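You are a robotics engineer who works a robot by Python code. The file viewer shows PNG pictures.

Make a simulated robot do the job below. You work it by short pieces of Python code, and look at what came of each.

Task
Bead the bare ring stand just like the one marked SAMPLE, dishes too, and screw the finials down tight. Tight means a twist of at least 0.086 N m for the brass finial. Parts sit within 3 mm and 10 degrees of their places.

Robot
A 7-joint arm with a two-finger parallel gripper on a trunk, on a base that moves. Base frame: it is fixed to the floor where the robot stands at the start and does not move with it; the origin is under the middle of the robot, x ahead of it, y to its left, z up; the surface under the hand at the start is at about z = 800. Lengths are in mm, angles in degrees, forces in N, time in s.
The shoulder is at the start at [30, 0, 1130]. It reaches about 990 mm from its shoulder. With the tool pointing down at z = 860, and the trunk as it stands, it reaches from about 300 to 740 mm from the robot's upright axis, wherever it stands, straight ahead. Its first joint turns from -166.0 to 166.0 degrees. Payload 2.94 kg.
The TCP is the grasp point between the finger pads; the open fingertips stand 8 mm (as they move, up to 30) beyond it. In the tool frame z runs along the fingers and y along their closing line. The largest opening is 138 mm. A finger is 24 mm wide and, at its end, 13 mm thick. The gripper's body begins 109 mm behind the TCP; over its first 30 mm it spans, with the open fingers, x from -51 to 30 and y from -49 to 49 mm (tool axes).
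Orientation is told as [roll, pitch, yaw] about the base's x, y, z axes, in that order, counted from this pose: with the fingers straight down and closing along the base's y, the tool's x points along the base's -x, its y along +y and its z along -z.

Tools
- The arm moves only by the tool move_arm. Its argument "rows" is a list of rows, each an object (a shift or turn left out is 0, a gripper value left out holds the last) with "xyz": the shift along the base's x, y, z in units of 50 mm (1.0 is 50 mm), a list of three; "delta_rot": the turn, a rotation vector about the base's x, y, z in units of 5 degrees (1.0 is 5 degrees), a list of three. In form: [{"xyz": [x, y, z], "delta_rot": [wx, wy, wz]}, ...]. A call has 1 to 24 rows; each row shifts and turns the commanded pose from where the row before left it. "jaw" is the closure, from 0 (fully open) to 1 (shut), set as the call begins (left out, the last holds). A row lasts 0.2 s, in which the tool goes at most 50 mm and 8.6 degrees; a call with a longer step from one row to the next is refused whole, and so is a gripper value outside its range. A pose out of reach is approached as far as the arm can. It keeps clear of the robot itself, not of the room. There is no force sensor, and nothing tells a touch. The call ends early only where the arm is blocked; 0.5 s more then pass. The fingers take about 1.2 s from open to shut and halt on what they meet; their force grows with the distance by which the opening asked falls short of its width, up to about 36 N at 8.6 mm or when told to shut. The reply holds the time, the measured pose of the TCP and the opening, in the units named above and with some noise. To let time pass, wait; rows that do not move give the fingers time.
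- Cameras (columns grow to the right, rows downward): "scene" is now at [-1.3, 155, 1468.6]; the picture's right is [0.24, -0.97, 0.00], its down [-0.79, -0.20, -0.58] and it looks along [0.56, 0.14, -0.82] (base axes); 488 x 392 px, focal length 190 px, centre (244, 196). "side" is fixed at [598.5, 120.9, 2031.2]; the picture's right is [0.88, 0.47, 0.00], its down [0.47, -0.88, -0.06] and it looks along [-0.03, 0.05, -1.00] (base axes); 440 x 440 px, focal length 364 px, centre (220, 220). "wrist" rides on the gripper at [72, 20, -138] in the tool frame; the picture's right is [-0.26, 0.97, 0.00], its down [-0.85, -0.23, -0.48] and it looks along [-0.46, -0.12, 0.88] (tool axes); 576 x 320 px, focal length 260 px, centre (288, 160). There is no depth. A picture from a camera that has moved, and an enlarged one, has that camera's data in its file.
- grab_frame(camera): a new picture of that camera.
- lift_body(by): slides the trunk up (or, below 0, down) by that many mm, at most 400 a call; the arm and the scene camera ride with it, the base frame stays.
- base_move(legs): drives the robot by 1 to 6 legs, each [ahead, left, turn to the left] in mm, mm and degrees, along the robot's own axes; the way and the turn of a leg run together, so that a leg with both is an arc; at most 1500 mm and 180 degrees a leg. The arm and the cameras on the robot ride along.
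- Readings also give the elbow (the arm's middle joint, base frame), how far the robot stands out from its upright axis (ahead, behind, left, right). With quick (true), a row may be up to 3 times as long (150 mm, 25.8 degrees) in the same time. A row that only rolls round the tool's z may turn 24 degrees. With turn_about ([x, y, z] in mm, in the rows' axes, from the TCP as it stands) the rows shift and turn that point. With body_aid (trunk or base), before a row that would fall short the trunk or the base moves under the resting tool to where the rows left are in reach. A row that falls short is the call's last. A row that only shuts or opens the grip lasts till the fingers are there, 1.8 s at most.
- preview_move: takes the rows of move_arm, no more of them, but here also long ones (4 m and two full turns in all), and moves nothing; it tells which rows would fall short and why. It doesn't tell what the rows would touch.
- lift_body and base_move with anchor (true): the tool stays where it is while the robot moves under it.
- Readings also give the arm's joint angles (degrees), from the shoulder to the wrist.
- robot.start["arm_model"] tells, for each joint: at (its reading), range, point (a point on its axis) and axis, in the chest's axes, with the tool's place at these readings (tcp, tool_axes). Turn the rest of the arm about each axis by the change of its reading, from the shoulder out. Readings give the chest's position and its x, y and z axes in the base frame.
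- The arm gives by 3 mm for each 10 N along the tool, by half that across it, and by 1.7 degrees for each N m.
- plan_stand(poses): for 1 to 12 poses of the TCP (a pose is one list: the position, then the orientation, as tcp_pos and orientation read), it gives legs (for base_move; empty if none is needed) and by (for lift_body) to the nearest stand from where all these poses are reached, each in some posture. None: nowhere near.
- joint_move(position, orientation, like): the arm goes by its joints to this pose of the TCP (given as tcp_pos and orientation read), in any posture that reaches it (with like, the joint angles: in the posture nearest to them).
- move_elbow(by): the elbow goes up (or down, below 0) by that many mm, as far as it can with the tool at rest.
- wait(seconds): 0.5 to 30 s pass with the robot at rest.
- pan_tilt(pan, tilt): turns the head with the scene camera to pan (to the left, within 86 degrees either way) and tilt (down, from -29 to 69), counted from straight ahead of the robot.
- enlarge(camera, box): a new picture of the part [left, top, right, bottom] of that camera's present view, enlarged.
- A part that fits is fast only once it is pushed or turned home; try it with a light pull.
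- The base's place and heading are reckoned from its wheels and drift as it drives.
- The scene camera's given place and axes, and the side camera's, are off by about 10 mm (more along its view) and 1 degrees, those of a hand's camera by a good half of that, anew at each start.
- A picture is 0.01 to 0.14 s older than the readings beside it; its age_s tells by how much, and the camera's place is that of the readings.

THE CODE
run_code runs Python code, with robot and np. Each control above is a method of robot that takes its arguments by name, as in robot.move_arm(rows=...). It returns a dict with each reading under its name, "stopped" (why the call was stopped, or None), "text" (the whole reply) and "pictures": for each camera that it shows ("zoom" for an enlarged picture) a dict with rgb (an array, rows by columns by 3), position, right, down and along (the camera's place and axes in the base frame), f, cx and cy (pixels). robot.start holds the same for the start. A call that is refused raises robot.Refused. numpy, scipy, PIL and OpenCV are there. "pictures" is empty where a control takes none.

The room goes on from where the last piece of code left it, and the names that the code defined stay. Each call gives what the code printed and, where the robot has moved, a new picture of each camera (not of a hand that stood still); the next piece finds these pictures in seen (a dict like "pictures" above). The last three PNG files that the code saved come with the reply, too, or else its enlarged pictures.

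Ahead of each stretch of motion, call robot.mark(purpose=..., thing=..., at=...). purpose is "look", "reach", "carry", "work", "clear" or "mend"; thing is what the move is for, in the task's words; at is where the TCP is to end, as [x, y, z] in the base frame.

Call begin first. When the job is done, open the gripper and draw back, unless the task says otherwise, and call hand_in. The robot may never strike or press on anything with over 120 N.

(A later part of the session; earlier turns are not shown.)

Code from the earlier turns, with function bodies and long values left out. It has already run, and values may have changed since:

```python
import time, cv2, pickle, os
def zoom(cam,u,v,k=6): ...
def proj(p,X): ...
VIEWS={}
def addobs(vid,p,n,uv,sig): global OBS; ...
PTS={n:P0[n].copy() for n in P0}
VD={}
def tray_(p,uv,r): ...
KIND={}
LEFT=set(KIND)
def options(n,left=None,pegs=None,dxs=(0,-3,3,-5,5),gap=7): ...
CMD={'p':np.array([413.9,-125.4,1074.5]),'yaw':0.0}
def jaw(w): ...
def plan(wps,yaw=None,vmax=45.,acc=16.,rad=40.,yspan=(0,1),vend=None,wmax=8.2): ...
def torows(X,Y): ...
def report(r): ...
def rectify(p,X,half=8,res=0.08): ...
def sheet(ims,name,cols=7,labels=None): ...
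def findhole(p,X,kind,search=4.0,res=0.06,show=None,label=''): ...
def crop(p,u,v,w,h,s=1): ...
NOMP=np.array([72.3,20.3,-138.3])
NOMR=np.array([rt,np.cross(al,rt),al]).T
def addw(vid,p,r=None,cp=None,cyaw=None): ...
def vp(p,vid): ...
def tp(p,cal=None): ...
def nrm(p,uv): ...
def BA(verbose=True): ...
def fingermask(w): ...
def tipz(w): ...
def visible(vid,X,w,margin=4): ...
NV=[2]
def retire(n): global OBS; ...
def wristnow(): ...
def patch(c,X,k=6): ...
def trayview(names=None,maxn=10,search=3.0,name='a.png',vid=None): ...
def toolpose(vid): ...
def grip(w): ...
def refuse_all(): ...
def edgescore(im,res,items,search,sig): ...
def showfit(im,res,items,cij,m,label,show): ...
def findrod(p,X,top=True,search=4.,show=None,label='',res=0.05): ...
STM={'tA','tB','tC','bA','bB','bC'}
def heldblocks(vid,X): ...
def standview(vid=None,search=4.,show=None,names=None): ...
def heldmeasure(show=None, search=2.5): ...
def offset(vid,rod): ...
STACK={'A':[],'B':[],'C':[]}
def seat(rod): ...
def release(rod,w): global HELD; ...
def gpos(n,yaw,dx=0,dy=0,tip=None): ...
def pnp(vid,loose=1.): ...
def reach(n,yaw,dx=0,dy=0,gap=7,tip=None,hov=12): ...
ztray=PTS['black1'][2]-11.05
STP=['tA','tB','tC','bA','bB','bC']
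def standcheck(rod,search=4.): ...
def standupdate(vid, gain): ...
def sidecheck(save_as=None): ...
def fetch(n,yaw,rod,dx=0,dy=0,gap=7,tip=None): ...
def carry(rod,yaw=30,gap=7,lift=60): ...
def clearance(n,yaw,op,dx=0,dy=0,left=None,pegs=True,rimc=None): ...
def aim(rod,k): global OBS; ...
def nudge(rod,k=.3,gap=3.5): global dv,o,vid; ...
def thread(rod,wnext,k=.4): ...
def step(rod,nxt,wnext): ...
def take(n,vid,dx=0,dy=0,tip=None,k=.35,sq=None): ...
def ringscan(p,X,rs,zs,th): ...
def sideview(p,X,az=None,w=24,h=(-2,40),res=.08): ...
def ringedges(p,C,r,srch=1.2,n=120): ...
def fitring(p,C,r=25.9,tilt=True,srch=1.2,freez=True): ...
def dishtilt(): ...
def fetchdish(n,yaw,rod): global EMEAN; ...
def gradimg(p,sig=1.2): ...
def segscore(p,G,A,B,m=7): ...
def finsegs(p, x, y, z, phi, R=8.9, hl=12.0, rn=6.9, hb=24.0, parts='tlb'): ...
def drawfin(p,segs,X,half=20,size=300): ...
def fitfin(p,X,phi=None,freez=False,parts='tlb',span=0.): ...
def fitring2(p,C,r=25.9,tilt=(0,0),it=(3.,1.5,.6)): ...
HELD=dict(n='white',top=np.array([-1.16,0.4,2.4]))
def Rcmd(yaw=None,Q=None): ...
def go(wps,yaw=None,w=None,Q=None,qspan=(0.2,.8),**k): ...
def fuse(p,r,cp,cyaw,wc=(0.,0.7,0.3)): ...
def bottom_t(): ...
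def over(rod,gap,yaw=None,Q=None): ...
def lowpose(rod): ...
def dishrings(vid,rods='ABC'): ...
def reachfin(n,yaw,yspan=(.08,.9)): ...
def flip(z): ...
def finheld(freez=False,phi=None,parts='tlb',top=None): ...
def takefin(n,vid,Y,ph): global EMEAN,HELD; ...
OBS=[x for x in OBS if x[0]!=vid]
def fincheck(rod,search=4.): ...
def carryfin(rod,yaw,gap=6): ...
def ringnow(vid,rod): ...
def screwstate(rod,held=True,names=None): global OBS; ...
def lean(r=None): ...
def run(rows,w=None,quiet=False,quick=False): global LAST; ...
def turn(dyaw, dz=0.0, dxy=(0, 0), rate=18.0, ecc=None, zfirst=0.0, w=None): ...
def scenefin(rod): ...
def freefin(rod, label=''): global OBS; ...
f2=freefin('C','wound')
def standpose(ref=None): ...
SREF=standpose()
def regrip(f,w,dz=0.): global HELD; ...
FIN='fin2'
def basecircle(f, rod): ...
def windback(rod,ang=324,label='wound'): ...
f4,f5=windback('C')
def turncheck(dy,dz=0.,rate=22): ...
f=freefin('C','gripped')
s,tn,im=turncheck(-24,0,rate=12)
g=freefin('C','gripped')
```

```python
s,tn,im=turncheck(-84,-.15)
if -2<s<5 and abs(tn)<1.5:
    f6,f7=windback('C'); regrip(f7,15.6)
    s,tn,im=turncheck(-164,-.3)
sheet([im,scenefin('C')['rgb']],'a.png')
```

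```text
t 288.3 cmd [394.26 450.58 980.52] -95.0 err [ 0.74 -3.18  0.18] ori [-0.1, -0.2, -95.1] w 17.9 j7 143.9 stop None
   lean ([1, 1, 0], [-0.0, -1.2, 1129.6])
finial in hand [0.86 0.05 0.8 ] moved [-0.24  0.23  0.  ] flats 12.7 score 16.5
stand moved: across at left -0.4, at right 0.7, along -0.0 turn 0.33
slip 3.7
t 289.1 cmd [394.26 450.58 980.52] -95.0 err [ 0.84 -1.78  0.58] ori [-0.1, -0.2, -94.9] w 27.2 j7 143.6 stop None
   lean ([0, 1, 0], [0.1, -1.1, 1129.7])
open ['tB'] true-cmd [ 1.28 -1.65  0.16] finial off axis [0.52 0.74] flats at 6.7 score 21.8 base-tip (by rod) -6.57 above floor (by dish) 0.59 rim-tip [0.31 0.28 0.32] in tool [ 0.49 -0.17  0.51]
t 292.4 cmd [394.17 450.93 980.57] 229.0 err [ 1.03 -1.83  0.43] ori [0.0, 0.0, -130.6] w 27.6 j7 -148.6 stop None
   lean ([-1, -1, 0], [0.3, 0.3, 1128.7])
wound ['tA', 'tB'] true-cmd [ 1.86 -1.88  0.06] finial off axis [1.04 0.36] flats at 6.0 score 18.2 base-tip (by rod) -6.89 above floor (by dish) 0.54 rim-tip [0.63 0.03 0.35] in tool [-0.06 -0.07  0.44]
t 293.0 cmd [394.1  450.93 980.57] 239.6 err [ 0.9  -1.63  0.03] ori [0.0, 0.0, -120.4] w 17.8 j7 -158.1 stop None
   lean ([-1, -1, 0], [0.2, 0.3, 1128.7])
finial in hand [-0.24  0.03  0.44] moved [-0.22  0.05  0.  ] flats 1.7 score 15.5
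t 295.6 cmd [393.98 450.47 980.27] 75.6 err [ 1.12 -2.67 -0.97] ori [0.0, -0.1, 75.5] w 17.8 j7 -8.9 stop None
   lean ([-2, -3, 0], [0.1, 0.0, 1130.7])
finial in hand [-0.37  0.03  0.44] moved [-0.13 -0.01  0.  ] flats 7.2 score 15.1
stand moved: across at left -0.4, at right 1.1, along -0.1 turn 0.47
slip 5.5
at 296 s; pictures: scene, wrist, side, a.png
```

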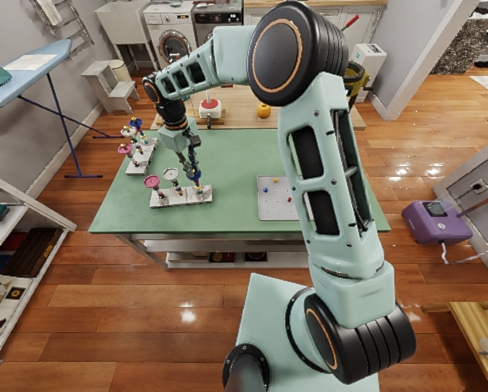

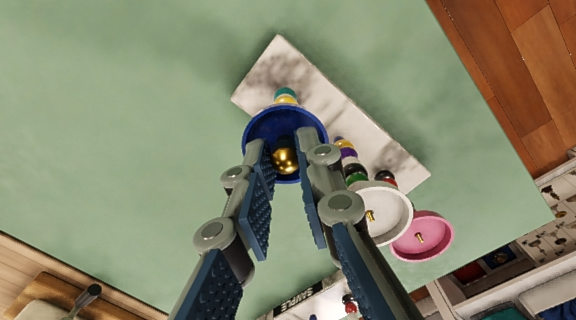

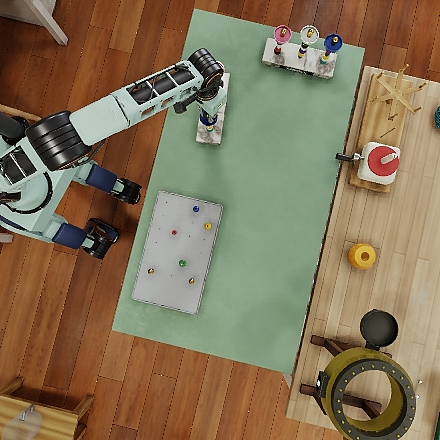

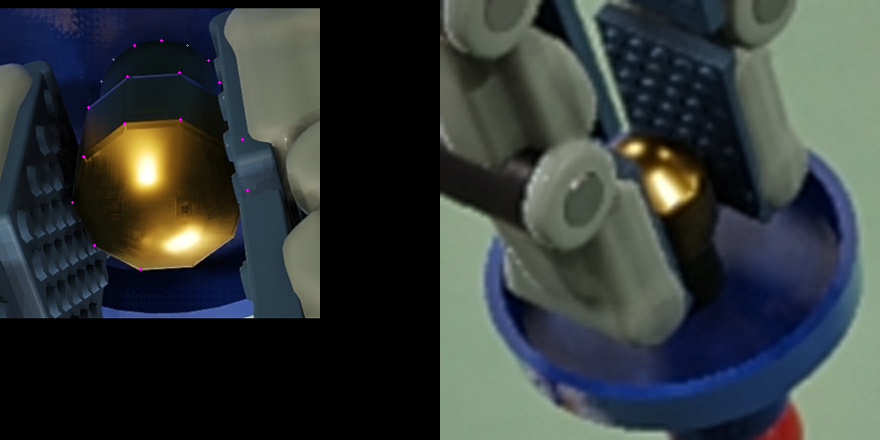

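```python
s,tn,im=turncheck(-88,-.15)
if -1<s<5.5 and abs(tn)<1.5: s,tn,im=turncheck(-88,-.15)
f=freefin('C','gripped'); sheet([im,scenefin('C')['rgb']],'a.png')
```

```text
t 297.5 cmd [393.68 450.88 980.12] -12.4 err [ 1.32 -2.68 -0.72] ori [0.0, 0.2, -12.1] w 17.8 j7 69.8 stop None
   lean ([-4, -4, 0], [0.8, 1.0, 1130.2])
finial in hand [-0.29  0.    0.44] moved [ 0.08 -0.02  0.  ] flats 6.5 score 14.7
stand moved: across at left 0.5, at right 1.7, along -0.3 turn 0.37
slip -0.6
t 299.4 cmd [394.01 451.11 979.97] -100.4 err [ 1.29 -2.71  2.13] ori [0.0, 0.1, -100.4] w 17.8 j7 148.5 stop None
   lean ([-2, -1, 0], [0.7, 0.7, 1130.3])
finial in hand [0.1  0.23 0.44] moved [0.39 0.22 0.  ] flats 9.4 score 17.1
stand moved: across at left 0.5, at right 1.0, along 0.1 turn 0.17
slip 2.9
gripped ['tB'] true-cmd [ 1.7  -1.26  1.72] finial off axis [0.92 0.97] flats at 35.7 score 17.6 base-tip (by rod) -6.80 above floor (by dish) -0.05 rim-tip [0.59 0.19 0.83] in tool [-0.18  0.14  1.01]
at 299 s; pictures: scene, wrist, side, a.png
```

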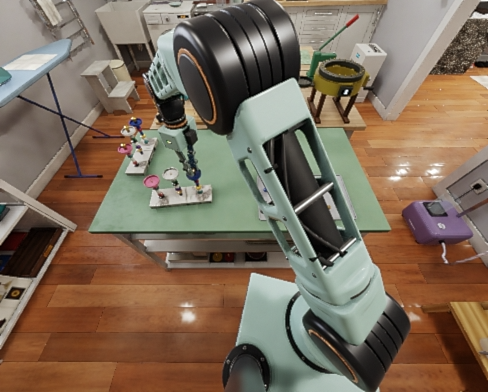

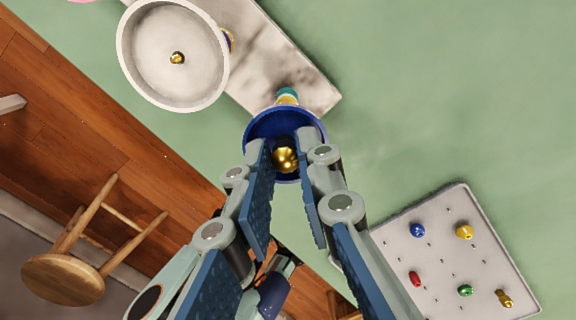

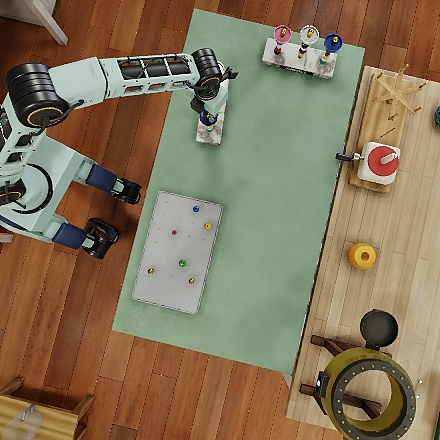

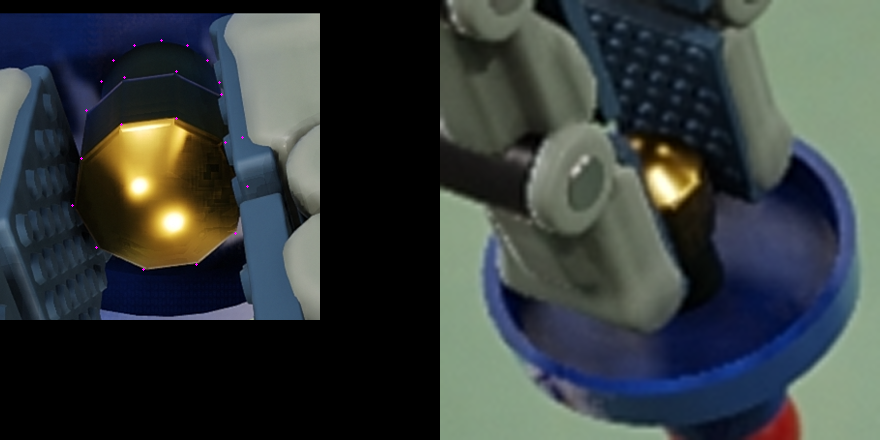

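```python
f8,f9=windback('C',324)
def regrip(f,w,dz=0.):
    global HELD
    d=np.r_[(f['Y'][:2]-f['pt'][:2])*.8,dz]
    if np.hypot(*d[:2])>.9 or dz: run([{'xyz':(d/50).tolist()},{'xyz':[0,0,0]}],w)
    else: grip(w); d*=0
    top=(f['Y']-f['pt']-[d[0],d[1],dz])@f['Rt']; HELD=dict(n=FIN,top=top); new,rel,im=finheld(); HELD['top']=new; HELD['rel']=rel
regrip(f9,15.6)
for k in range(3):
    s,tn,im=turncheck(-88,-.1)
    if not(-1.5<s<5.5 and abs(tn)<1.5): break
f=freefin('C','gripped'); sheet([im,scenefin('C')['rgb']],'a.png')
```

```text
t 300.8 cmd [394.01 451.11 979.97] -100.4 err [ 1.09 -3.11 -0.97] ori [0.0, 0.1, -100.4] w 27.6 j7 148.5 stop None
   lean ([-1, -1, 0], [0.6, 0.7, 1130.2])
open ['tB'] true-cmd [ 1.38 -0.87 -0.8 ] finial off axis [0.39 0.91] flats at 0.3 score 21.9 base-tip (by rod) -7.63 above floor (by dish) -0.02 rim-tip [-0.01  0.16 -0.55] in tool [-0.65  0.01 -0.12]
t 304.2 cmd [393.94 450.66 980.41] 223.6 err [ 0.86 -2.66 -0.41] ori [0.1, 0.0, -136.1] w 27.6 j7 -143.3 stop None
   lean ([0, 0, 0], [-0.4, -0.2, 1130.2])
wound ['tA', 'tB'] true-cmd [ 1.73 -2.63  0.02] finial off axis [1.02 0.46] flats at 0.5 score 18.6 base-tip (by rod) -7.39 above floor (by dish) -0.07 rim-tip [ 0.29  0.01 -0.03] in tool [ 0.96 -0.63  0.62]
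t 304.9 cmd [394.14 451.56 980.41] 223.6 err [ 1.06 -2.96 -0.01] ori [0.0, -0.1, -136.0] w 18.1 j7 -143.4 stop None
   lean ([1, 3, 0], [-0.5, -0.5, 1130.2])
finial in hand [0.4  0.17 0.62] moved [0.21 0.29 0.  ] flats 10.8 score 16.2
t 306.3 cmd [394.37 452.11 980.31] 135.6 err [ 0.93 -3.51 -0.21] ori [0.1, 0.0, 135.5] w 18.1 j7 -63.1 stop None
   lean ([2, 3, 0], [0.1, 0.1, 1129.6])
finial in hand [0.38 0.16 0.62] moved [-0.02 -0.01  0.  ] flats 11.9 score 17.5
stand moved: across at left -0.1, at right 1.1, along -0.1 turn 0.38
slip 1.1
t 307.7 cmd [394.91 451.91 980.21] 47.6 err [ 1.49 -2.01 -0.71] ori [0.1, 0.0, 47.4] w 18.1 j7 16.3 stop None
   lean ([0, 1, 0], [0.4, 0.3, 1129.7])
finial in hand [2.09 0.17 0.62] moved [1.71 0.01 0.  ] flats -8.6 score 17.2
stand moved: across at left 0.2, at right 0.9, along -0.1 turn 0.23
slip 15.5
gripped ['tA', 'tB'] true-cmd [ 0.75 -2.3  -0.39] finial off axis [-1.02 -0.65] flats at 21.2 score 17.3 base-tip (by rod) -7.64 above floor (by dish) 0.50 rim-tip [-0.5  -0.49 -0.08] in tool [2.36 0.25 0.05]
at 308 s; pictures: scene, wrist, side, a.png
```

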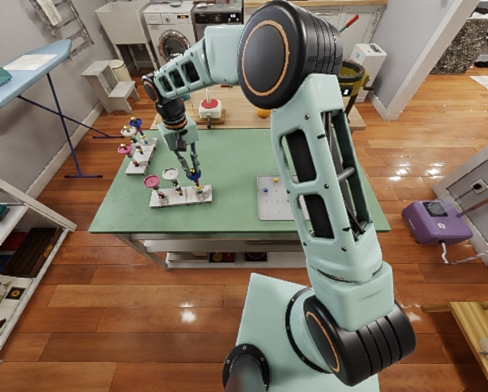

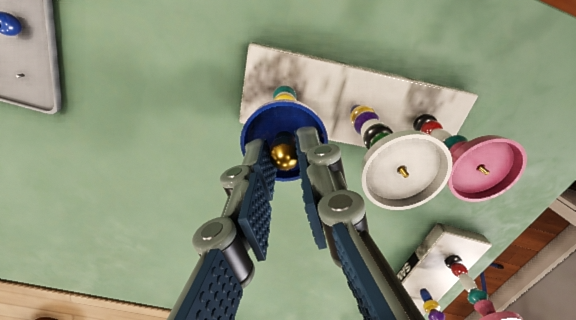

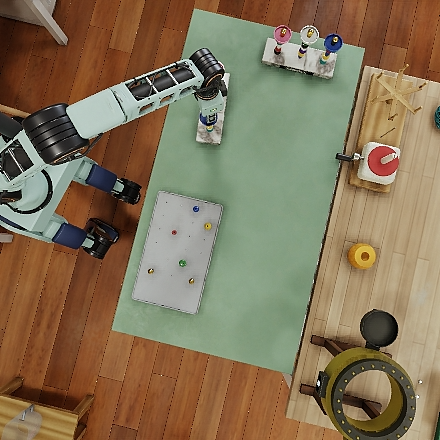

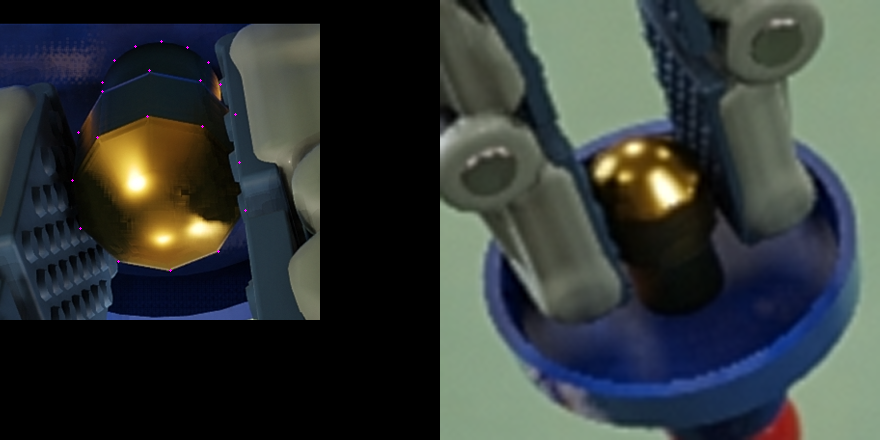

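```python
def tightstep(rod,dy):
    r0=HELD['rel']; turn(dy,rate=5); new,rel,im=finheld(); HELD['top']=new; HELD['rel']=rel
    s=standpose(SREF); f=freefin(rod,'firm'); print('hand turned',dy,'slip %.1f'%((rel-r0+18)%36-18)); return f,s
grip(9.5); new,rel,im=finheld(); HELD['top']=new; HELD['rel']=rel; f=freefin('C','firm')
f,s=tightstep('C',-10)
```

```text
t 308.2 cmd [394.91 451.91 980.21] 47.6 err [ 1.49 -2.01 -0.81] ori [0.1, -0.1, 47.4] w 18.1 j7 16.3 stop None
   lean ([0, 0, 0], [0.3, 0.4, 1129.7])
finial in hand [2.07 0.14 0.62] moved [-0.02 -0.02  0.  ] flats -9.4 score 16.6
firm ['tA', 'tB'] true-cmd [ 0.78 -2.28 -0.51] finial off axis [-1.03 -0.63] flats at 20.0 score 16.1 base-tip (by rod) -7.61 above floor (by dish) 0.48 rim-tip [-0.49 -0.46 -0.06] in tool [ 2.39  0.28 -0.09]
t 309.7 cmd [395.13 451.63 980.21] 37.6 err [ 1.47 -1.93 -0.81] ori [0.1, 0.0, 37.8] w 18.1 j7 24.9 stop None
   lean ([-3, -3, 0], [0.5, 0.6, 1129.7])
finial in hand [2.06 0.16 0.62] moved [-0.01  0.02  0.  ] flats -9.2 score 16.7
stand moved: across at left 0.2, at right 1.1, along -0.2 turn 0.27
firm ['tA', 'tB'] true-cmd [ 0.77 -2.01 -0.7 ] finial off axis [-1.02 -0.3 ] flats at 10.7 score 16.8 base-tip (by rod) -7.63 above floor (by dish) 0.48 rim-tip [-0.45 -0.26 -0.36] in tool [2.35 0.27 0.02]
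hand turned -10 slip 0.2
at 310 s; pictures: scene, wrist, side, 1275_zoom.png, 1276_zoom.png, 1278_zoom.png
```

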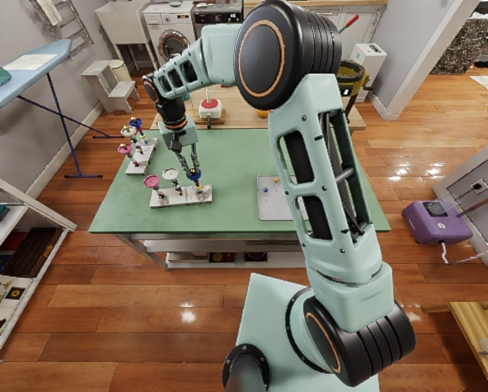

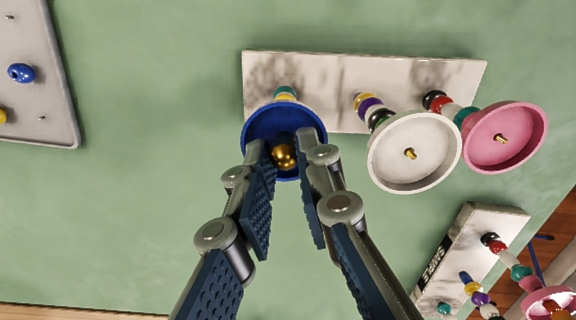

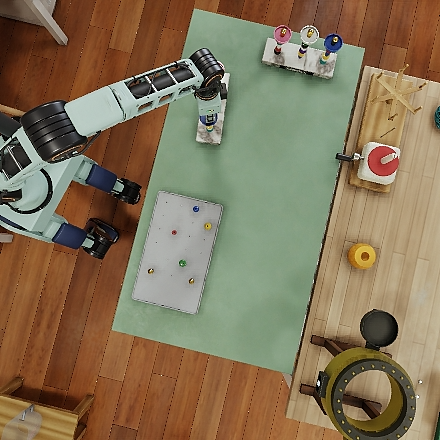

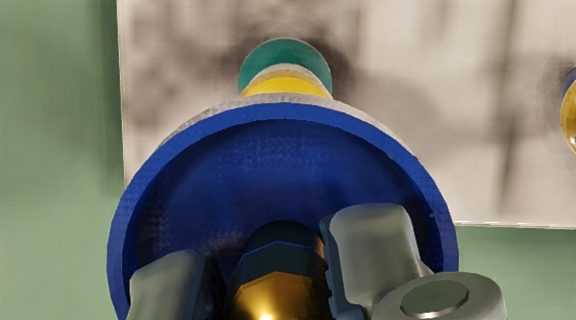

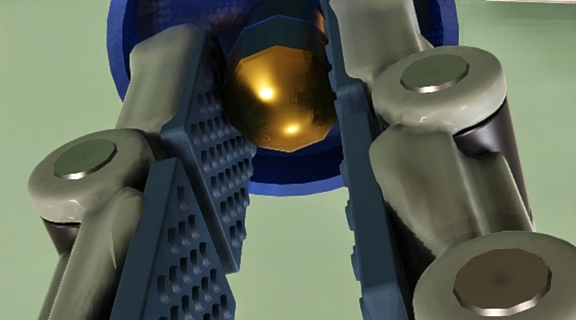

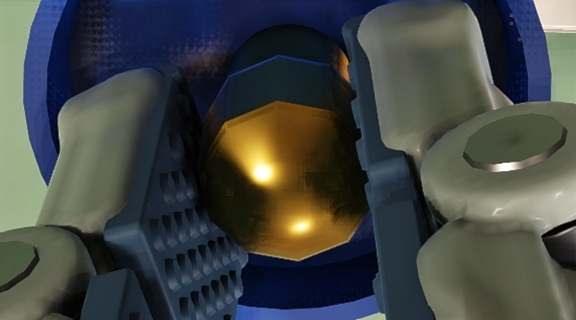

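```python
def tighten(rod,steps=6,dy=-13):
    s0=standpose(SREF); t0=np.degrees((s0[1]-s0[0])/185)
    for k in range(steps):
        r0=HELD['rel']; turn(dy,rate=7); new,rel,im=finheld(); HELD['top']=new; HELD['rel']=rel
        s=standpose(SREF); tn=np.degrees((s[1]-s[0])/185)-t0; slip=(rel-r0+12)%36-12
        print('step',k,'slip %.1f'%slip,'stand %.2f'%tn,'wrist lag %.1f'%((LAST['orientation'][2]-CMD['yaw']+180)%360-180))
        if slip>abs(dy)*.3 or abs(tn)>1.2: break
    sheet([im,scenefin(rod)['rgb']],'a.png')
tighten('C',5)
```

```text
stand moved: across at left 0.7, at right 1.2, along -0.2 turn 0.16
t 311.2 cmd [395.34 451.21 980.21] 24.6 err [ 1.46 -1.81 -0.81] ori [0.0, -0.1, 24.6] w 18.1 j7 36.5 stop None
   lean ([-4, -4, 0], [1.3, -0.3, 1130.2])
finial in hand [2.06 0.15 0.62] moved [-0.   -0.01  0.  ] flats -9.1 score 16.5
stand moved: across at left 0.4, at right 1.1, along -0.2 turn 0.22
step 0 slip 0.1 stand 0.06 wrist lag 0.0
t 312.1 cmd [395.45 450.76 980.21] 11.6 err [ 1.55 -1.56 -1.31] ori [0.0, 0.3, 12.2] w 18.1 j7 47.5 stop None
   lean ([-5, -4, 0], [1.4, -0.3, 1130.2])
finial in hand [2.13 0.17 0.62] moved [0.07 0.02 0.  ] flats -8.2 score 15.7
stand moved: across at left 0.5, at right 1.6, along -0.2 turn 0.35
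step 1 slip 0.9 stand 0.20 wrist lag 0.6
t 313.0 cmd [395.46 450.27 980.21] -1.4 err [ 0.94 -2.37 -0.01] ori [-0.1, -0.1, -1.2] w 18.1 j7 59.5 stop None
   lean ([-4, -3, 0], [1.3, -0.4, 1130.3])
finial in hand [2.21 0.2  0.62] moved [0.08 0.03 0.  ] flats -4.6 score 16.2
stand moved: across at left 0.2, at right 0.5, along 0.0 turn 0.08
step 2 slip 3.6 stand -0.07 wrist lag 0.2
t 313.9 cmd [395.34 449.78 980.21] -14.4 err [ 1.56 -2.38  0.49] ori [-0.2, 0.2, -14.0] w 18.1 j7 70.8 stop None
   lean ([-2, -2, 0], [1.1, -0.5, 1130.3])
finial in hand [2.9  0.25 0.62] moved [0.69 0.05 0.  ] flats 7.0 score 15.6
stand moved: across at left 0.6, at right 0.7, along -0.0 turn 0.03
step 3 slip 11.6 stand -0.13 wrist lag 0.4
at 314 s; pictures: scene, wrist, side, a.png
```

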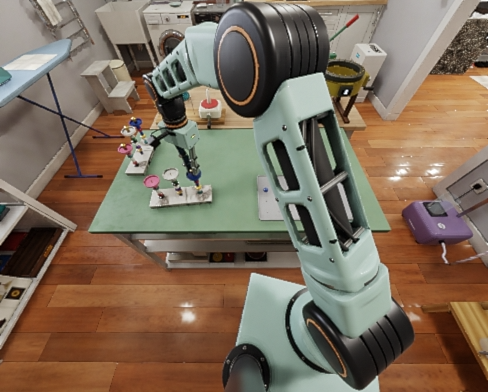

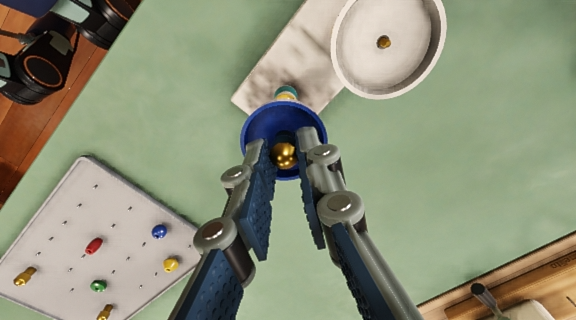

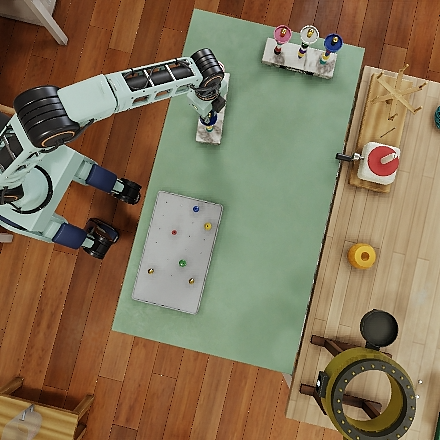

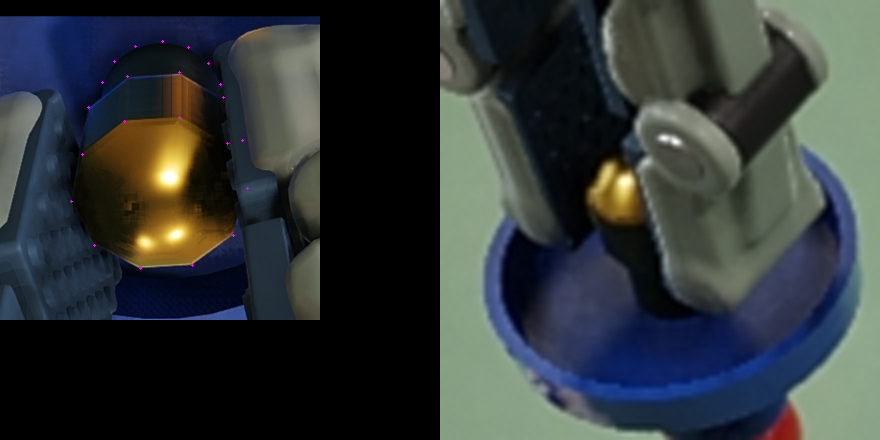

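```python
def relfin(rod):
    global HELD
    robot.mark(purpose='clear',thing='brass finial',at=CMD['p'].tolist())
    y0=LAST['orientation'][2]; STACK[rod].append(FIN); HELD=None; grip(27); print('wrist sprang back by %.1f'%(LAST['orientation'][2]-y0))
    STM.discard('t'+rod); f=freefin(rod,'done'); FINS[rod]=f['ph']; PTS['f'+rod]=PTS['t'+rod]+[0,0,-7.55+23.8]; STP.append('f'+rod); return f
FINS={}
f=relfin('C')
EMEAN=np.array([1.0,-2.1,0]); Mx,out=sidecheck()
FIN='fin1'; vid,Y,ph=reachfin(FIN,122.4,yspan=(.04,.93))
```

```text
t 314.6 cmd [395.34 449.78 980.21] -14.4 err [-1.74 -0.88  2.29] ori [0.0, -0.1, -14.4] w 26.9 j7 71.3 stop None
   lean ([1, 0, 0], [1.0, -0.6, 1130.3])
wrist sprang back by -0.4
done ['tB'] true-cmd [ 0.54 -1.15  2.34] finial off axis [-1.18  0.54] flats at 10.3 score 19.6 base-tip (by rod) -8.15 above floor (by dish) 0.08 rim-tip [-0.71 -0.12 -0.4 ] in tool [2.25 0.04 3.1 ]
changed on the tray: {}
t 320.1 cmd [579.07 -33.23 870.98] 122.4 err [ 1.73 -1.47  2.02] ori [0.1, -0.2, 122.4] w 26.9 j7 -104.6 stop None
   lean ([0, 0, 0], [1.0, -0.6, 1130.6])
pnp None
fin1 seen-map [ 0.48 -0.    0.  ] phi 31.58656665356243 score 19.81216398467344 true-cmd [ 1.7  -1.23  1.64]
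at 320 s; pictures: scene, wrist, side, a.png
```

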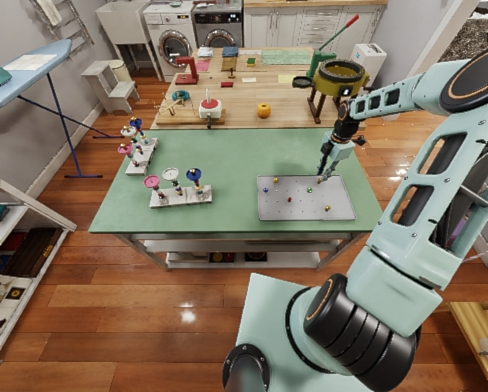

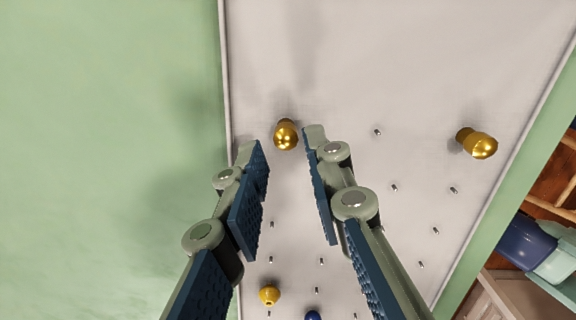

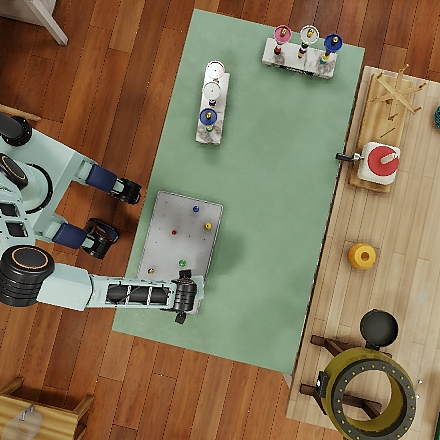

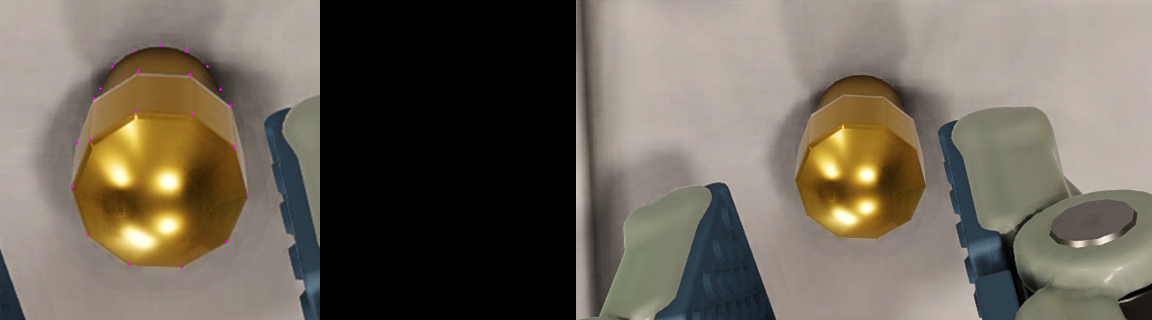

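```python
def takefin(n,vid,Y,ph):
    global HELD,EMEAN,OBS
    pt,Rt=toolpose(vid); e=pt-CMD['p']; PTS[n]=Y; yaw=CMD['yaw']+((ph-90-CMD['yaw'])+18)%36-18
    g=gpos(n,yaw)-(.75*e+.25*EMEAN)+[0,0,.3]; p=CMD['p'].copy()
    go([[g[0],g[1],p[2]-6],g],yaw,vmax=14,acc=8,rad=3)
    grip(17-4.6); LEFT.discard(n)
    v2=trayview(maxn=3,name=None); c=vp(wristnow(),v2)
    for m in LEFT:
        if KIND[m]=='fin':
            u,v=proj(c,PTS[m]-[0,0,8])
            if 40<u<536 and 30<v<290 and visible(v2,PTS[m],18,9):
                z=zoom('wrist',u,v,4); Yf,phf,q,im=fitfin(vp(z,v2),PTS[m],32.4,span=1.5)
                if q>15: addobs(v2,z,m,proj(vp(z,v2),Yf),1.5)
    r=pnp(v2) if any(o[0]==v2 for o in OBS) else None; pt,Rt=toolpose(v2); OBS=[x for x in OBS if x[0]!=v2]
    HELD=dict(n=n,top=(PTS[n]-pt)@Rt); print('pnp',r,'true-cmd',pt-CMD['p'],'tip above tray %.1f'%(pt[2]-12.5-ztray))
    EMEAN=.35*EMEAN+.65*(pt-CMD['p'])
    new,rel,im=finheld(); HELD['top']=new; HELD['rel']=rel
_standview=standview
def standview(vid=None,search=4.,show=None,names=None):
    nm=[n for n in (STM if names is None else names)]
    if nm: vid,got=_standview(vid,search,show,nm)
    else:
        vid='w%d'%NV[0]; NV[0]+=1; addw(vid,wristnow()); got=[]
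    c=vp(wristnow(),vid)
    for rod in FINS:
        if rod==globals().get('SKIP'): continue
        X=PTS['f'+rod]; u,v=proj(c,X-[0,0,6])
        if not(30<u<546 and 25<v<295) or not visible(vid,X,LAST['width'],9): continue
        z=zoom('wrist',u,v,5); Y,ph,q,im=fitfin(vp(z,vid),X,FINS[rod],span=1.5)
        if q>13: addobs(vid,z,'f'+rod,proj(vp(z,vid),Y),1.5); got.append('f'+rod)
        if show is not None: show.append(cv2.resize(im,(150,150),interpolation=cv2.INTER_AREA))
    return vid,got
EMEAN=np.array([1.2,-1.7,1.6])
takefin(FIN,vid,Y,ph); SKIP='B'
vid,o,dv=carryfin('B',244,gap=6)
r=ringnow(vid,'B'); print('rim-tip',r[0]-PTS['tB'],r[1],r[2]); print([l for l in LAST['text'].split('\n') if 'allow' in l])
```

```text
t 321.3 cmd [578.97 -33.99 843.85] 121.6 err [ 1.63 -1.51 -0.05] ori [0.1, -0.2, 121.5] w 26.9 j7 -103.1 stop None
   lean ([0, 0, 0], [1.0, -0.6, 1130.6])
t 322.4 cmd [578.97 -33.99 843.85] 121.6 err [ 1.63 -1.51 -0.05] ori [0.1, -0.2, 121.5] w 18.2 j7 -103.1 stop None
   lean ([0, 0, 0], [1.0, -0.6, 1130.6])
pnp [0.4] true-cmd [ 1.9  -1.11  0.27] tip above tray 12.1
finial in hand [ 0.15 -0.02  0.84] moved [ 0.12 -0.42  0.  ] flats 1.6 score 14.8
t 327.1 cmd [ 365.72  525.47 1002.39] 244.0 err [ 2.28 -1.17 -0.69] ori [-0.1, 0.0, -116.0] w 18.2 j7 -163.3 stop None
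   lean ([0, -1, 0], [1.0, -0.5, 1130.2])
[-30.0, 57.4, 58.2, 63.8, -46.4, 80.6, -163.3]
finial in hand [ 0.16 -0.01  0.84] moved [0.   0.01 0.  ] flats -0.7 score 15.9
['tA'] [0.] vision-reading [-0.33  0.37  0.01] yaw 0.01
true-cmd [ 1.89 -0.95 -0.24] true-reading [-0.4   0.21  0.45] tip - hole [-0.21 -0.4  -5.03]
rim-tip [-0.13  0.62 -1.62] [0.35 0.03] (71, 59)
["joints allow a turn about the tool's z of: [360.0, -10.0]"]
at 327 s; pictures: scene, wrist, side, b.png, a.png
```

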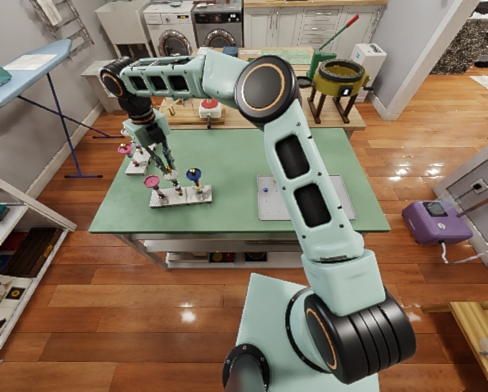

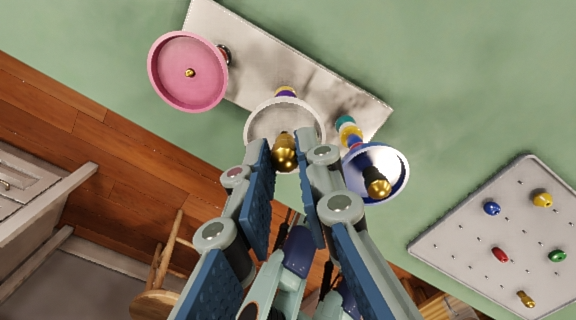

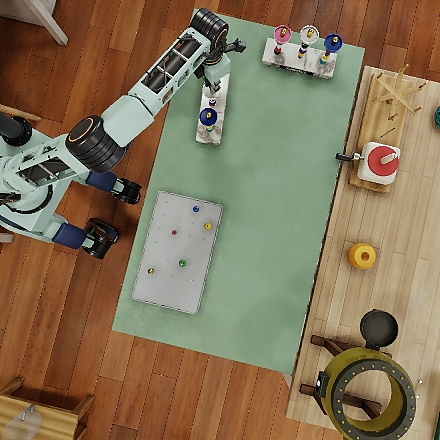

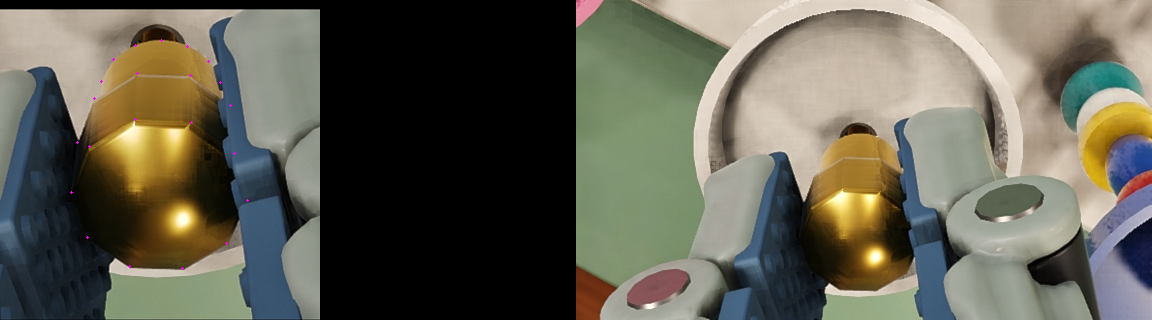

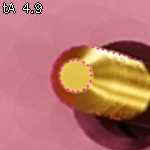

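```python
c=vp(wristnow(),vid); X=PTS['fC']; z=zoom('wrist',*proj(c,X-[0,0,6]),5); Yf,phf,q,im=fitfin(vp(z,vid),X,FINS['C'],span=1.5); print(Yf-X,phf,q)
addobs(vid,z,'fC',proj(vp(z,vid),Yf),1.5); print(pnp(vid,4.)); o=offset(vid,'B'); pt,Rt=toolpose(vid); v=VIEWS[vid]; dv=pt-(v['pos']-v['R']@NOMR.T@NOMP); print(dv,np.degrees(VD[vid][3:]))
r=ringnow(vid,'B'); print('rim-tip',r[0]-PTS['tB'],r[1],r[2]); r=ringnow(vid,'A'); print('A rim-tip',r[0]-PTS['tA'],r[1],r[2]); RIMA244=r[0]-PTS['tA']
sheet([im,scenefin('B')['rgb']],'a.png')
```

```text
[-0.3   1.02  0.  ] 10.30573949825672 20.37853622224459
[0.4 1.1]
true-cmd [ 2.22 -1.06  0.5 ] true-reading [-0.06  0.11  1.19] tip - hole [-0.55 -0.3  -5.77]
[0.01 0.27 0.75] [-0.    0.    0.03]
rim-tip [ 0.15  0.5  -0.76] [0.71 0.73] (72, 58)
A rim-tip [ 0.21 -0.49 -0.51] [0.1  0.14] (115, 110)
at 327 s; pictures: a.png
```

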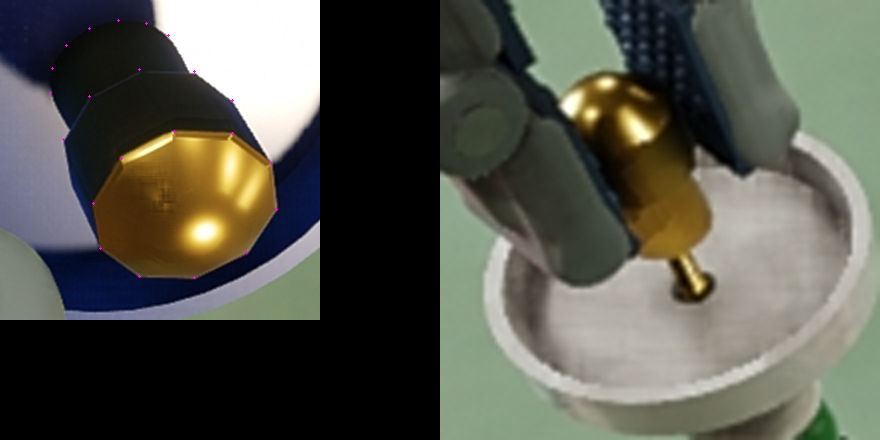

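```python
def visible(vid,X,w,margin=4,_v=globals().get('_vis0',visible)): return _v(vid,X,w,min(margin,5))
_vis0=visible.__defaults__[1]
def seatfin(rod):
    global EMEAN
    pt,Rt=toolpose(vid); EMEAN=.5*EMEAN+.5*(pt-CMD['p'])
    t,nom=aim(rod,.5); p=CMD['p'].copy(); z0=p[2]+o[2]
    robot.mark(purpose='work',thing='brass finial',at=[t[0],t[1],z0-7.5])
    X=[p]+[np.array([*t,z]) for z in (z0+2.5,z0,z0-2.2,z0-4,z0-5.2)]; run(torows(np.array(X),np.full(len(X),CMD['yaw'])))
    old=HELD['top'].copy(); v=screwstate(rod); pt,Rt=toolpose(v); B=pt+Rt@bottom_t()-PTS['t'+rod]
    assert np.linalg.norm(HELD['top']-old)<.7 and B[2]<-3,'check the entry'
    return B,pt-CMD['p']
B,e=seatfin('B')
turn(-352,dz=-.7,zfirst=-.8,dxy=-.4*B[:2],rate=21)
v=screwstate('B'); print(LAST['joint angles']); standpose(SREF)
```

```text
t 328.3 cmd [365.3  525.22 991.42] 244.0 err [ 2.   -2.42  0.48] ori [-0.1, 0.0, -116.0] w 18.2 j7 -162.8 stop None
   lean ([-2, 1, -1], [1.2, -0.7, 1130.1])
finial in hand [ 0.07 -0.05  0.84] moved [-0.09 -0.04  0.  ] flats 1.2 score 15.6
['tA', 'fC'] [0.2 0.6] vision-reading [0.53 1.13 0.46] turn of view -0.04 true-cmd [ 2.34 -0.8   1.14] rim-tip [ 0.35  0.5  -0.54] [0.09 0.03] (75, 71)
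base - tip [ 0.17  0.31 -4.56] base above floor 2.78 tool [  -0.1     0.04 -116.  ] flats at 11.2
t 332.5 cmd [365.24 525.1  989.92] -108.0 err [ 1.16 -1.    2.28] ori [-0.2, 0.2, -108.3] w 18.2 j7 161.4 stop None
   lean ([-2, -2, 0], [0.6, -0.1, 1130.0])
finial in hand [-0.18 -0.14  0.84] moved [-0.25 -0.09  0.  ] flats 1.5 score 15.5
['tA'] [0.] vision-reading [ 1.06  0.14 -0.02] turn of view -0.06 true-cmd [ 2.53 -0.8   2.38] rim-tip [0.48 0.41 0.87] [ 0.38 -0.29] (85, 71)
base - tip [ 0.14  0.03 -4.82] base above floor 1.11 tool [  -0.12    0.17 -108.21] flats at 19.3
[-62.2, 46.2, -9.2, 65.0, 7.2, 69.2, 161.4]
stand moved: across at left -0.1, at right 0.5, along -0.0 turn 0.19
at 332 s; pictures: scene, wrist, side, a.png
```

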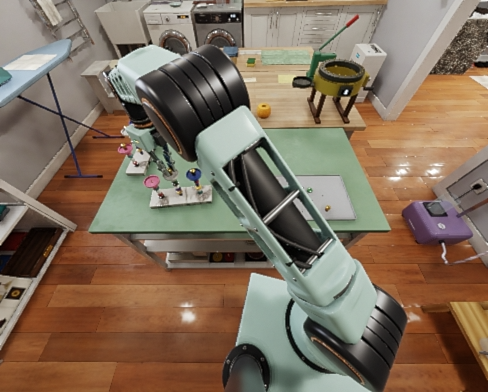

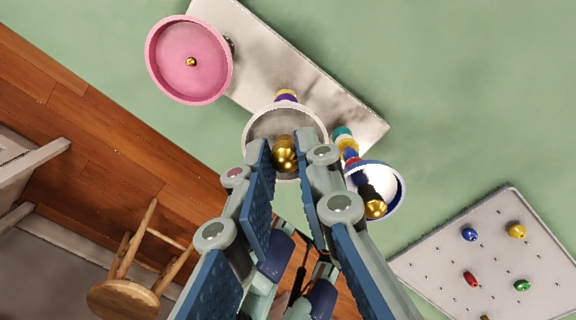

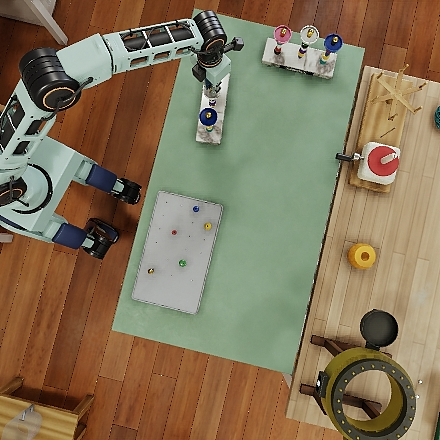

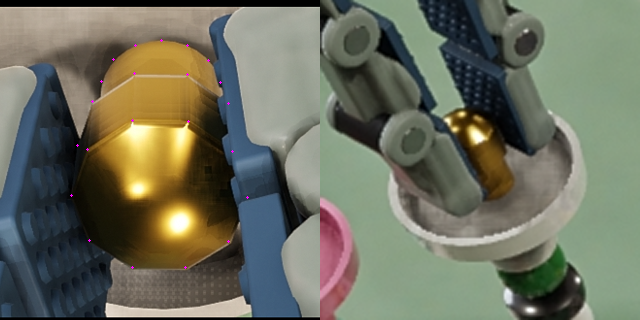

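```python
def windback(rod,ang=352,label='wound'):
    grip(27); f=freefin(rod,'open'); dxy=f['Y'][:2]-f['pt'][:2]
    zt=f['Y'][2]+0.3-f['pt'][2]
    turn(ang,dz=float(np.clip(zt*.6,-1.5,1.5)),dxy=dxy*.7,ecc=(0,0),rate=23.5)
    g=freefin(rod,label); return f,g
fa,fb=windback('B'); regrip(fb,14.3)
s,tn,im=turncheck(-352,-.7,rate=22)
f=freefin('B','gripped'); sheet([fb['im'],im,scenefin('B')['rgb']],'a.png')
```

```text
t 333.0 cmd [365.24 525.1  989.92] -108.0 err [ 1.06 -0.6   2.78] ori [-0.2, 0.2, -108.3] w 27.0 j7 161.4 stop None
   lean ([0, 0, 0], [0.5, -0.2, 1130.0])
open ['tA'] true-cmd [ 2.49 -0.43  2.88] finial off axis [0.4  0.16] flats at 19.3 score 19.5 base-tip (by rod) -4.89 above floor (by dish) 2.10 rim-tip [0.56 0.44 1.05] in tool [-0.25  0.17  0.76]
t 336.6 cmd [365.3  524.9  989.64] 244.0 err [ 1.2  -0.9   2.66] ori [0.1, -0.2, -116.0] w 27.0 j7 -162.9 stop None
   lean ([-1, -1, 0], [0.5, -0.1, 1129.9])
wound ['tA'] true-cmd [ 2.58 -0.8   2.38] finial off axis [0.29 0.08] flats at 19.6 score 18.9 base-tip (by rod) -5.29 above floor (by dish) 2.13 rim-tip [0.47 0.39 0.46] in tool [ 0.11 -0.24  0.57]
t 337.7 cmd [365.3  524.9  989.64] 244.0 err [ 2.   -0.8   2.66] ori [0.1, -0.1, -115.9] w 18.0 j7 -163.0 stop None
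   lean ([0, 0, 0], [0.5, -0.2, 1129.8])
finial in hand [-0.43 -0.08  0.57] moved [-0.55  0.16  0.  ] flats 12.8 score 15.4
t 341.5 cmd [365.25 524.94 988.94] -108.0 err [ 2.35 -2.14  2.66] ori [-0.2, 0.2, -108.1] w 18.0 j7 161.4 stop None
   lean ([-2, -4, 1], [0.1, 0.2, 1130.2])
finial in hand [-0.52 -0.09  0.57] moved [-0.08 -0.    0.  ] flats 11.9 score 14.5
stand moved: across at left 0.4, at right 0.1, along -0.3 turn -0.08
slip -1.0
gripped ['tA'] true-cmd [2.37 0.   2.36] finial off axis [0.1  0.44] flats at 29.8 score 15.1 base-tip (by rod) -5.77 above floor (by dish) 1.62 rim-tip [0.16 0.49 0.3 ] in tool [-0.28 -0.01  0.02]
at 342 s; pictures: scene, wrist, side, a.png
```

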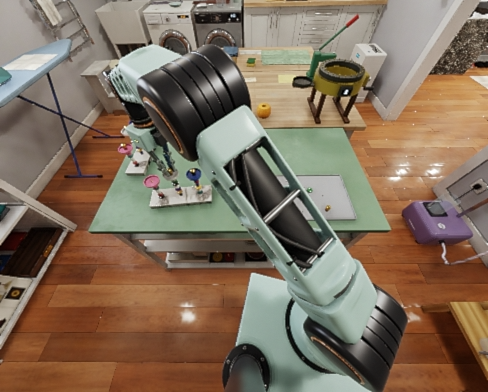

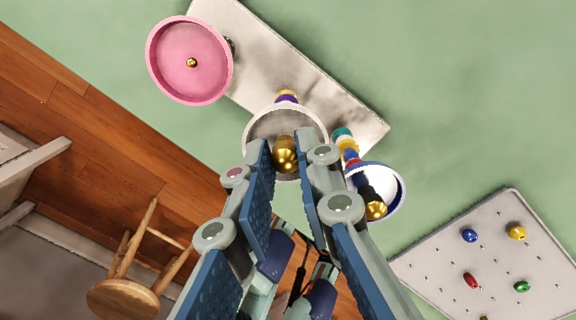

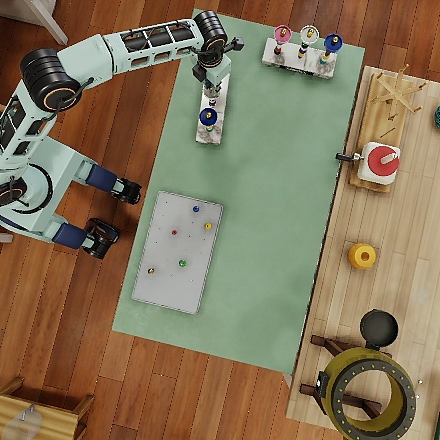

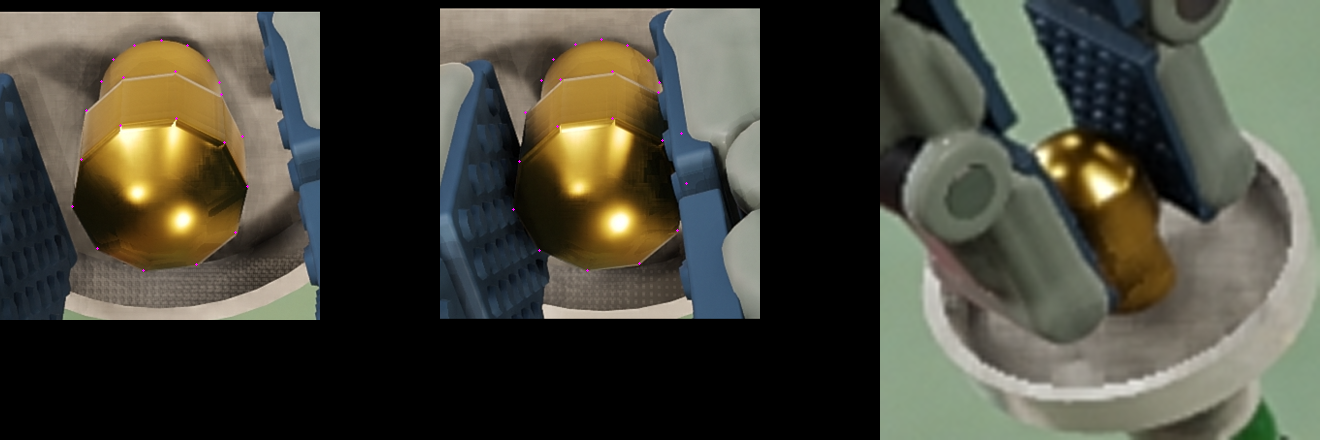

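```python
def stroke(rod,ang=352,w=14.5,parts=1):
    fa,fb=windback(rod,ang); regrip(fb,w)
    for k in range(parts):
        s,tn,im=turncheck(-ang/parts,-.65/parts,rate=22)
        bad=not(-3<s<3+ang/parts*.012 and abs(tn)<1.5)
        if bad: break
    f=freefin(rod,'gripped'); sheet([fb['im'],im,scenefin(rod)['rgb']],'a.png'); return bad
bad=stroke('B')
if not bad: bad=stroke('B',parts=2)
print(bad)
```

```text
t 342.1 cmd [365.25 524.94 988.94] -108.0 err [ 1.95 -1.14  2.86] ori [0.1, -0.2, -108.2] w 27.4 j7 161.7 stop None
   lean ([0, 0, -1], [-0.0, -0.2, 1130.2])
open ['tA'] true-cmd [ 2.97 -1.22  3.34] finial off axis [0.28 0.4 ] flats at 28.3 score 19.4 base-tip (by rod) -6.22 above floor (by dish) 1.67 rim-tip [ 0.29  0.51 -0.03] in tool [ 0.71 -0.77  1.33]
t 345.8 cmd [364.89 525.57 988.33] 244.0 err [ 1.71 -0.77  2.57] ori [0.0, 0.0, -116.1] w 27.4 j7 -162.9 stop None
   lean ([0, -1, 0], [-0.0, -0.1, 1129.7])
wound ['tA'] true-cmd [1.36 0.09 2.71] finial off axis [-0.01  0.46] flats at 28.7 score 19.5 base-tip (by rod) -6.24 above floor (by dish) 1.63 rim-tip [ 0.01  0.54 -0.33] in tool [-0.37  1.47  0.37]
t 346.3 cmd [365.82 524.8  988.33] 244.0 err [ 0.18 -1.1   3.37] ori [0.1, -0.1, -116.1] w 17.8 j7 -163.0 stop None
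   lean ([1, 0, 0], [-0.0, -0.2, 1129.7])
finial in hand [-0.09 -0.01  0.37] moved [-0.01 -0.3   0.  ] flats -17.2 score 15.7
t 350.6 cmd [365.8  524.8  987.68] -108.0 err [ 1.8  -0.6   3.32] ori [-0.1, -0.1, -108.1] w 17.8 j7 161.6 stop None
   lean ([-4, -5, 0], [0.3, 0.2, 1130.1])
finial in hand [-0.15 -0.02  0.37] moved [-0.06 -0.02  0.  ] flats -15.4 score 15.0
stand moved: across at left 0.4, at right 0.4, along -0.0 turn -0.02
slip 1.8
gripped ['tA'] true-cmd [ 2.01 -0.17  3.17] finial off axis [0.62 0.66] flats at 3.5 score 15.1 base-tip (by rod) -6.32 above floor (by dish) 1.03 rim-tip [0.45 0.45 0.59] in tool [ 0.32  0.13 -0.73]
t 351.9 cmd [365.8  524.8  987.68] -108.0 err [ 1.6  -0.7   3.72] ori [-0.1, -0.1, -108.1] w 26.8 j7 161.7 stop None
   lean ([0, -1, 0], [-0.0, -0.1, 1130.2])
open ['tA'] true-cmd [ 1.78 -0.31  3.57] finial off axis [0.46 0.44] flats at 2.8 score 19.6 base-tip (by rod) -6.28 above floor (by dish) 1.14 rim-tip [0.28 0.32 0.15] in tool [0.27 0.23 0.11]
t 355.8 cmd [366.01 524.93 987.79] 244.0 err [ 1.79 -2.23  2.51] ori [0.1, 0.0, -115.9] w 26.8 j7 -162.8 stop None
   lean ([0, 0, 0], [-0.0, -0.2, 1130.4])
wound ['tA'] true-cmd [ 1.8  -1.35  2.62] finial off axis [0.36 0.54] flats at 2.0 score 18.8 base-tip (by rod) -6.68 above floor (by dish) 1.06 rim-tip [ 0.13  0.43 -0.21] in tool [ 1.06 -0.54 -0.37]
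t 356.7 cmd [365.99 525.88 987.79] 244.0 err [ 1.81 -2.18  3.21] ori [0.1, -0.1, -115.9] w 18.1 j7 -162.9 stop None
   lean ([1, -1, 0], [-0.1, -0.2, 1130.3])
finial in hand [ 0.73  0.17 -0.37] moved [0.52 0.28 0.  ] flats -7.5 score 14.8
t 358.9 cmd [366.91 527.08 987.47] 68.0 err [-0.51 -3.18  2.43] ori [-0.1, 0.3, 68.1] w 18.1 j7 0.7 stop None
   lean ([2, 3, 0], [0.2, 0.9, 1131.0])
finial in hand [ 0.83  0.2  -0.37] moved [0.09 0.03 0.  ] flats -7.7 score 14.8
stand moved: across at left -0.4, at right 0.6, along 0.1 turn 0.30
slip -0.2
t 361.2 cmd [365.96 525.67 987.14] -108.0 err [ 1.24 -3.07  2.86] ori [0.0, -0.1, -108.0] w 18.1 j7 161.6 stop None
   lean ([2, 0, 0], [0.2, 1.1, 1130.7])
finial in hand [ 0.93  0.2  -0.37] moved [ 0.1  -0.01  0.  ] flats -8.1 score 15.5
stand moved: across at left 0.3, at right 0.2, along -0.2 turn -0.03
slip -0.4
gripped ['tA'] true-cmd [ 1.29 -1.46  2.96] finial off axis [0.36 0.9 ] flats at 11.5 score 15.4 base-tip (by rod) -7.24 above floor (by dish) 0.54 rim-tip [ 0.03  0.48 -0.23] in tool [ 1.04  0.22 -0.66]
False
at 361 s; pictures: scene, wrist, side, a.png
```

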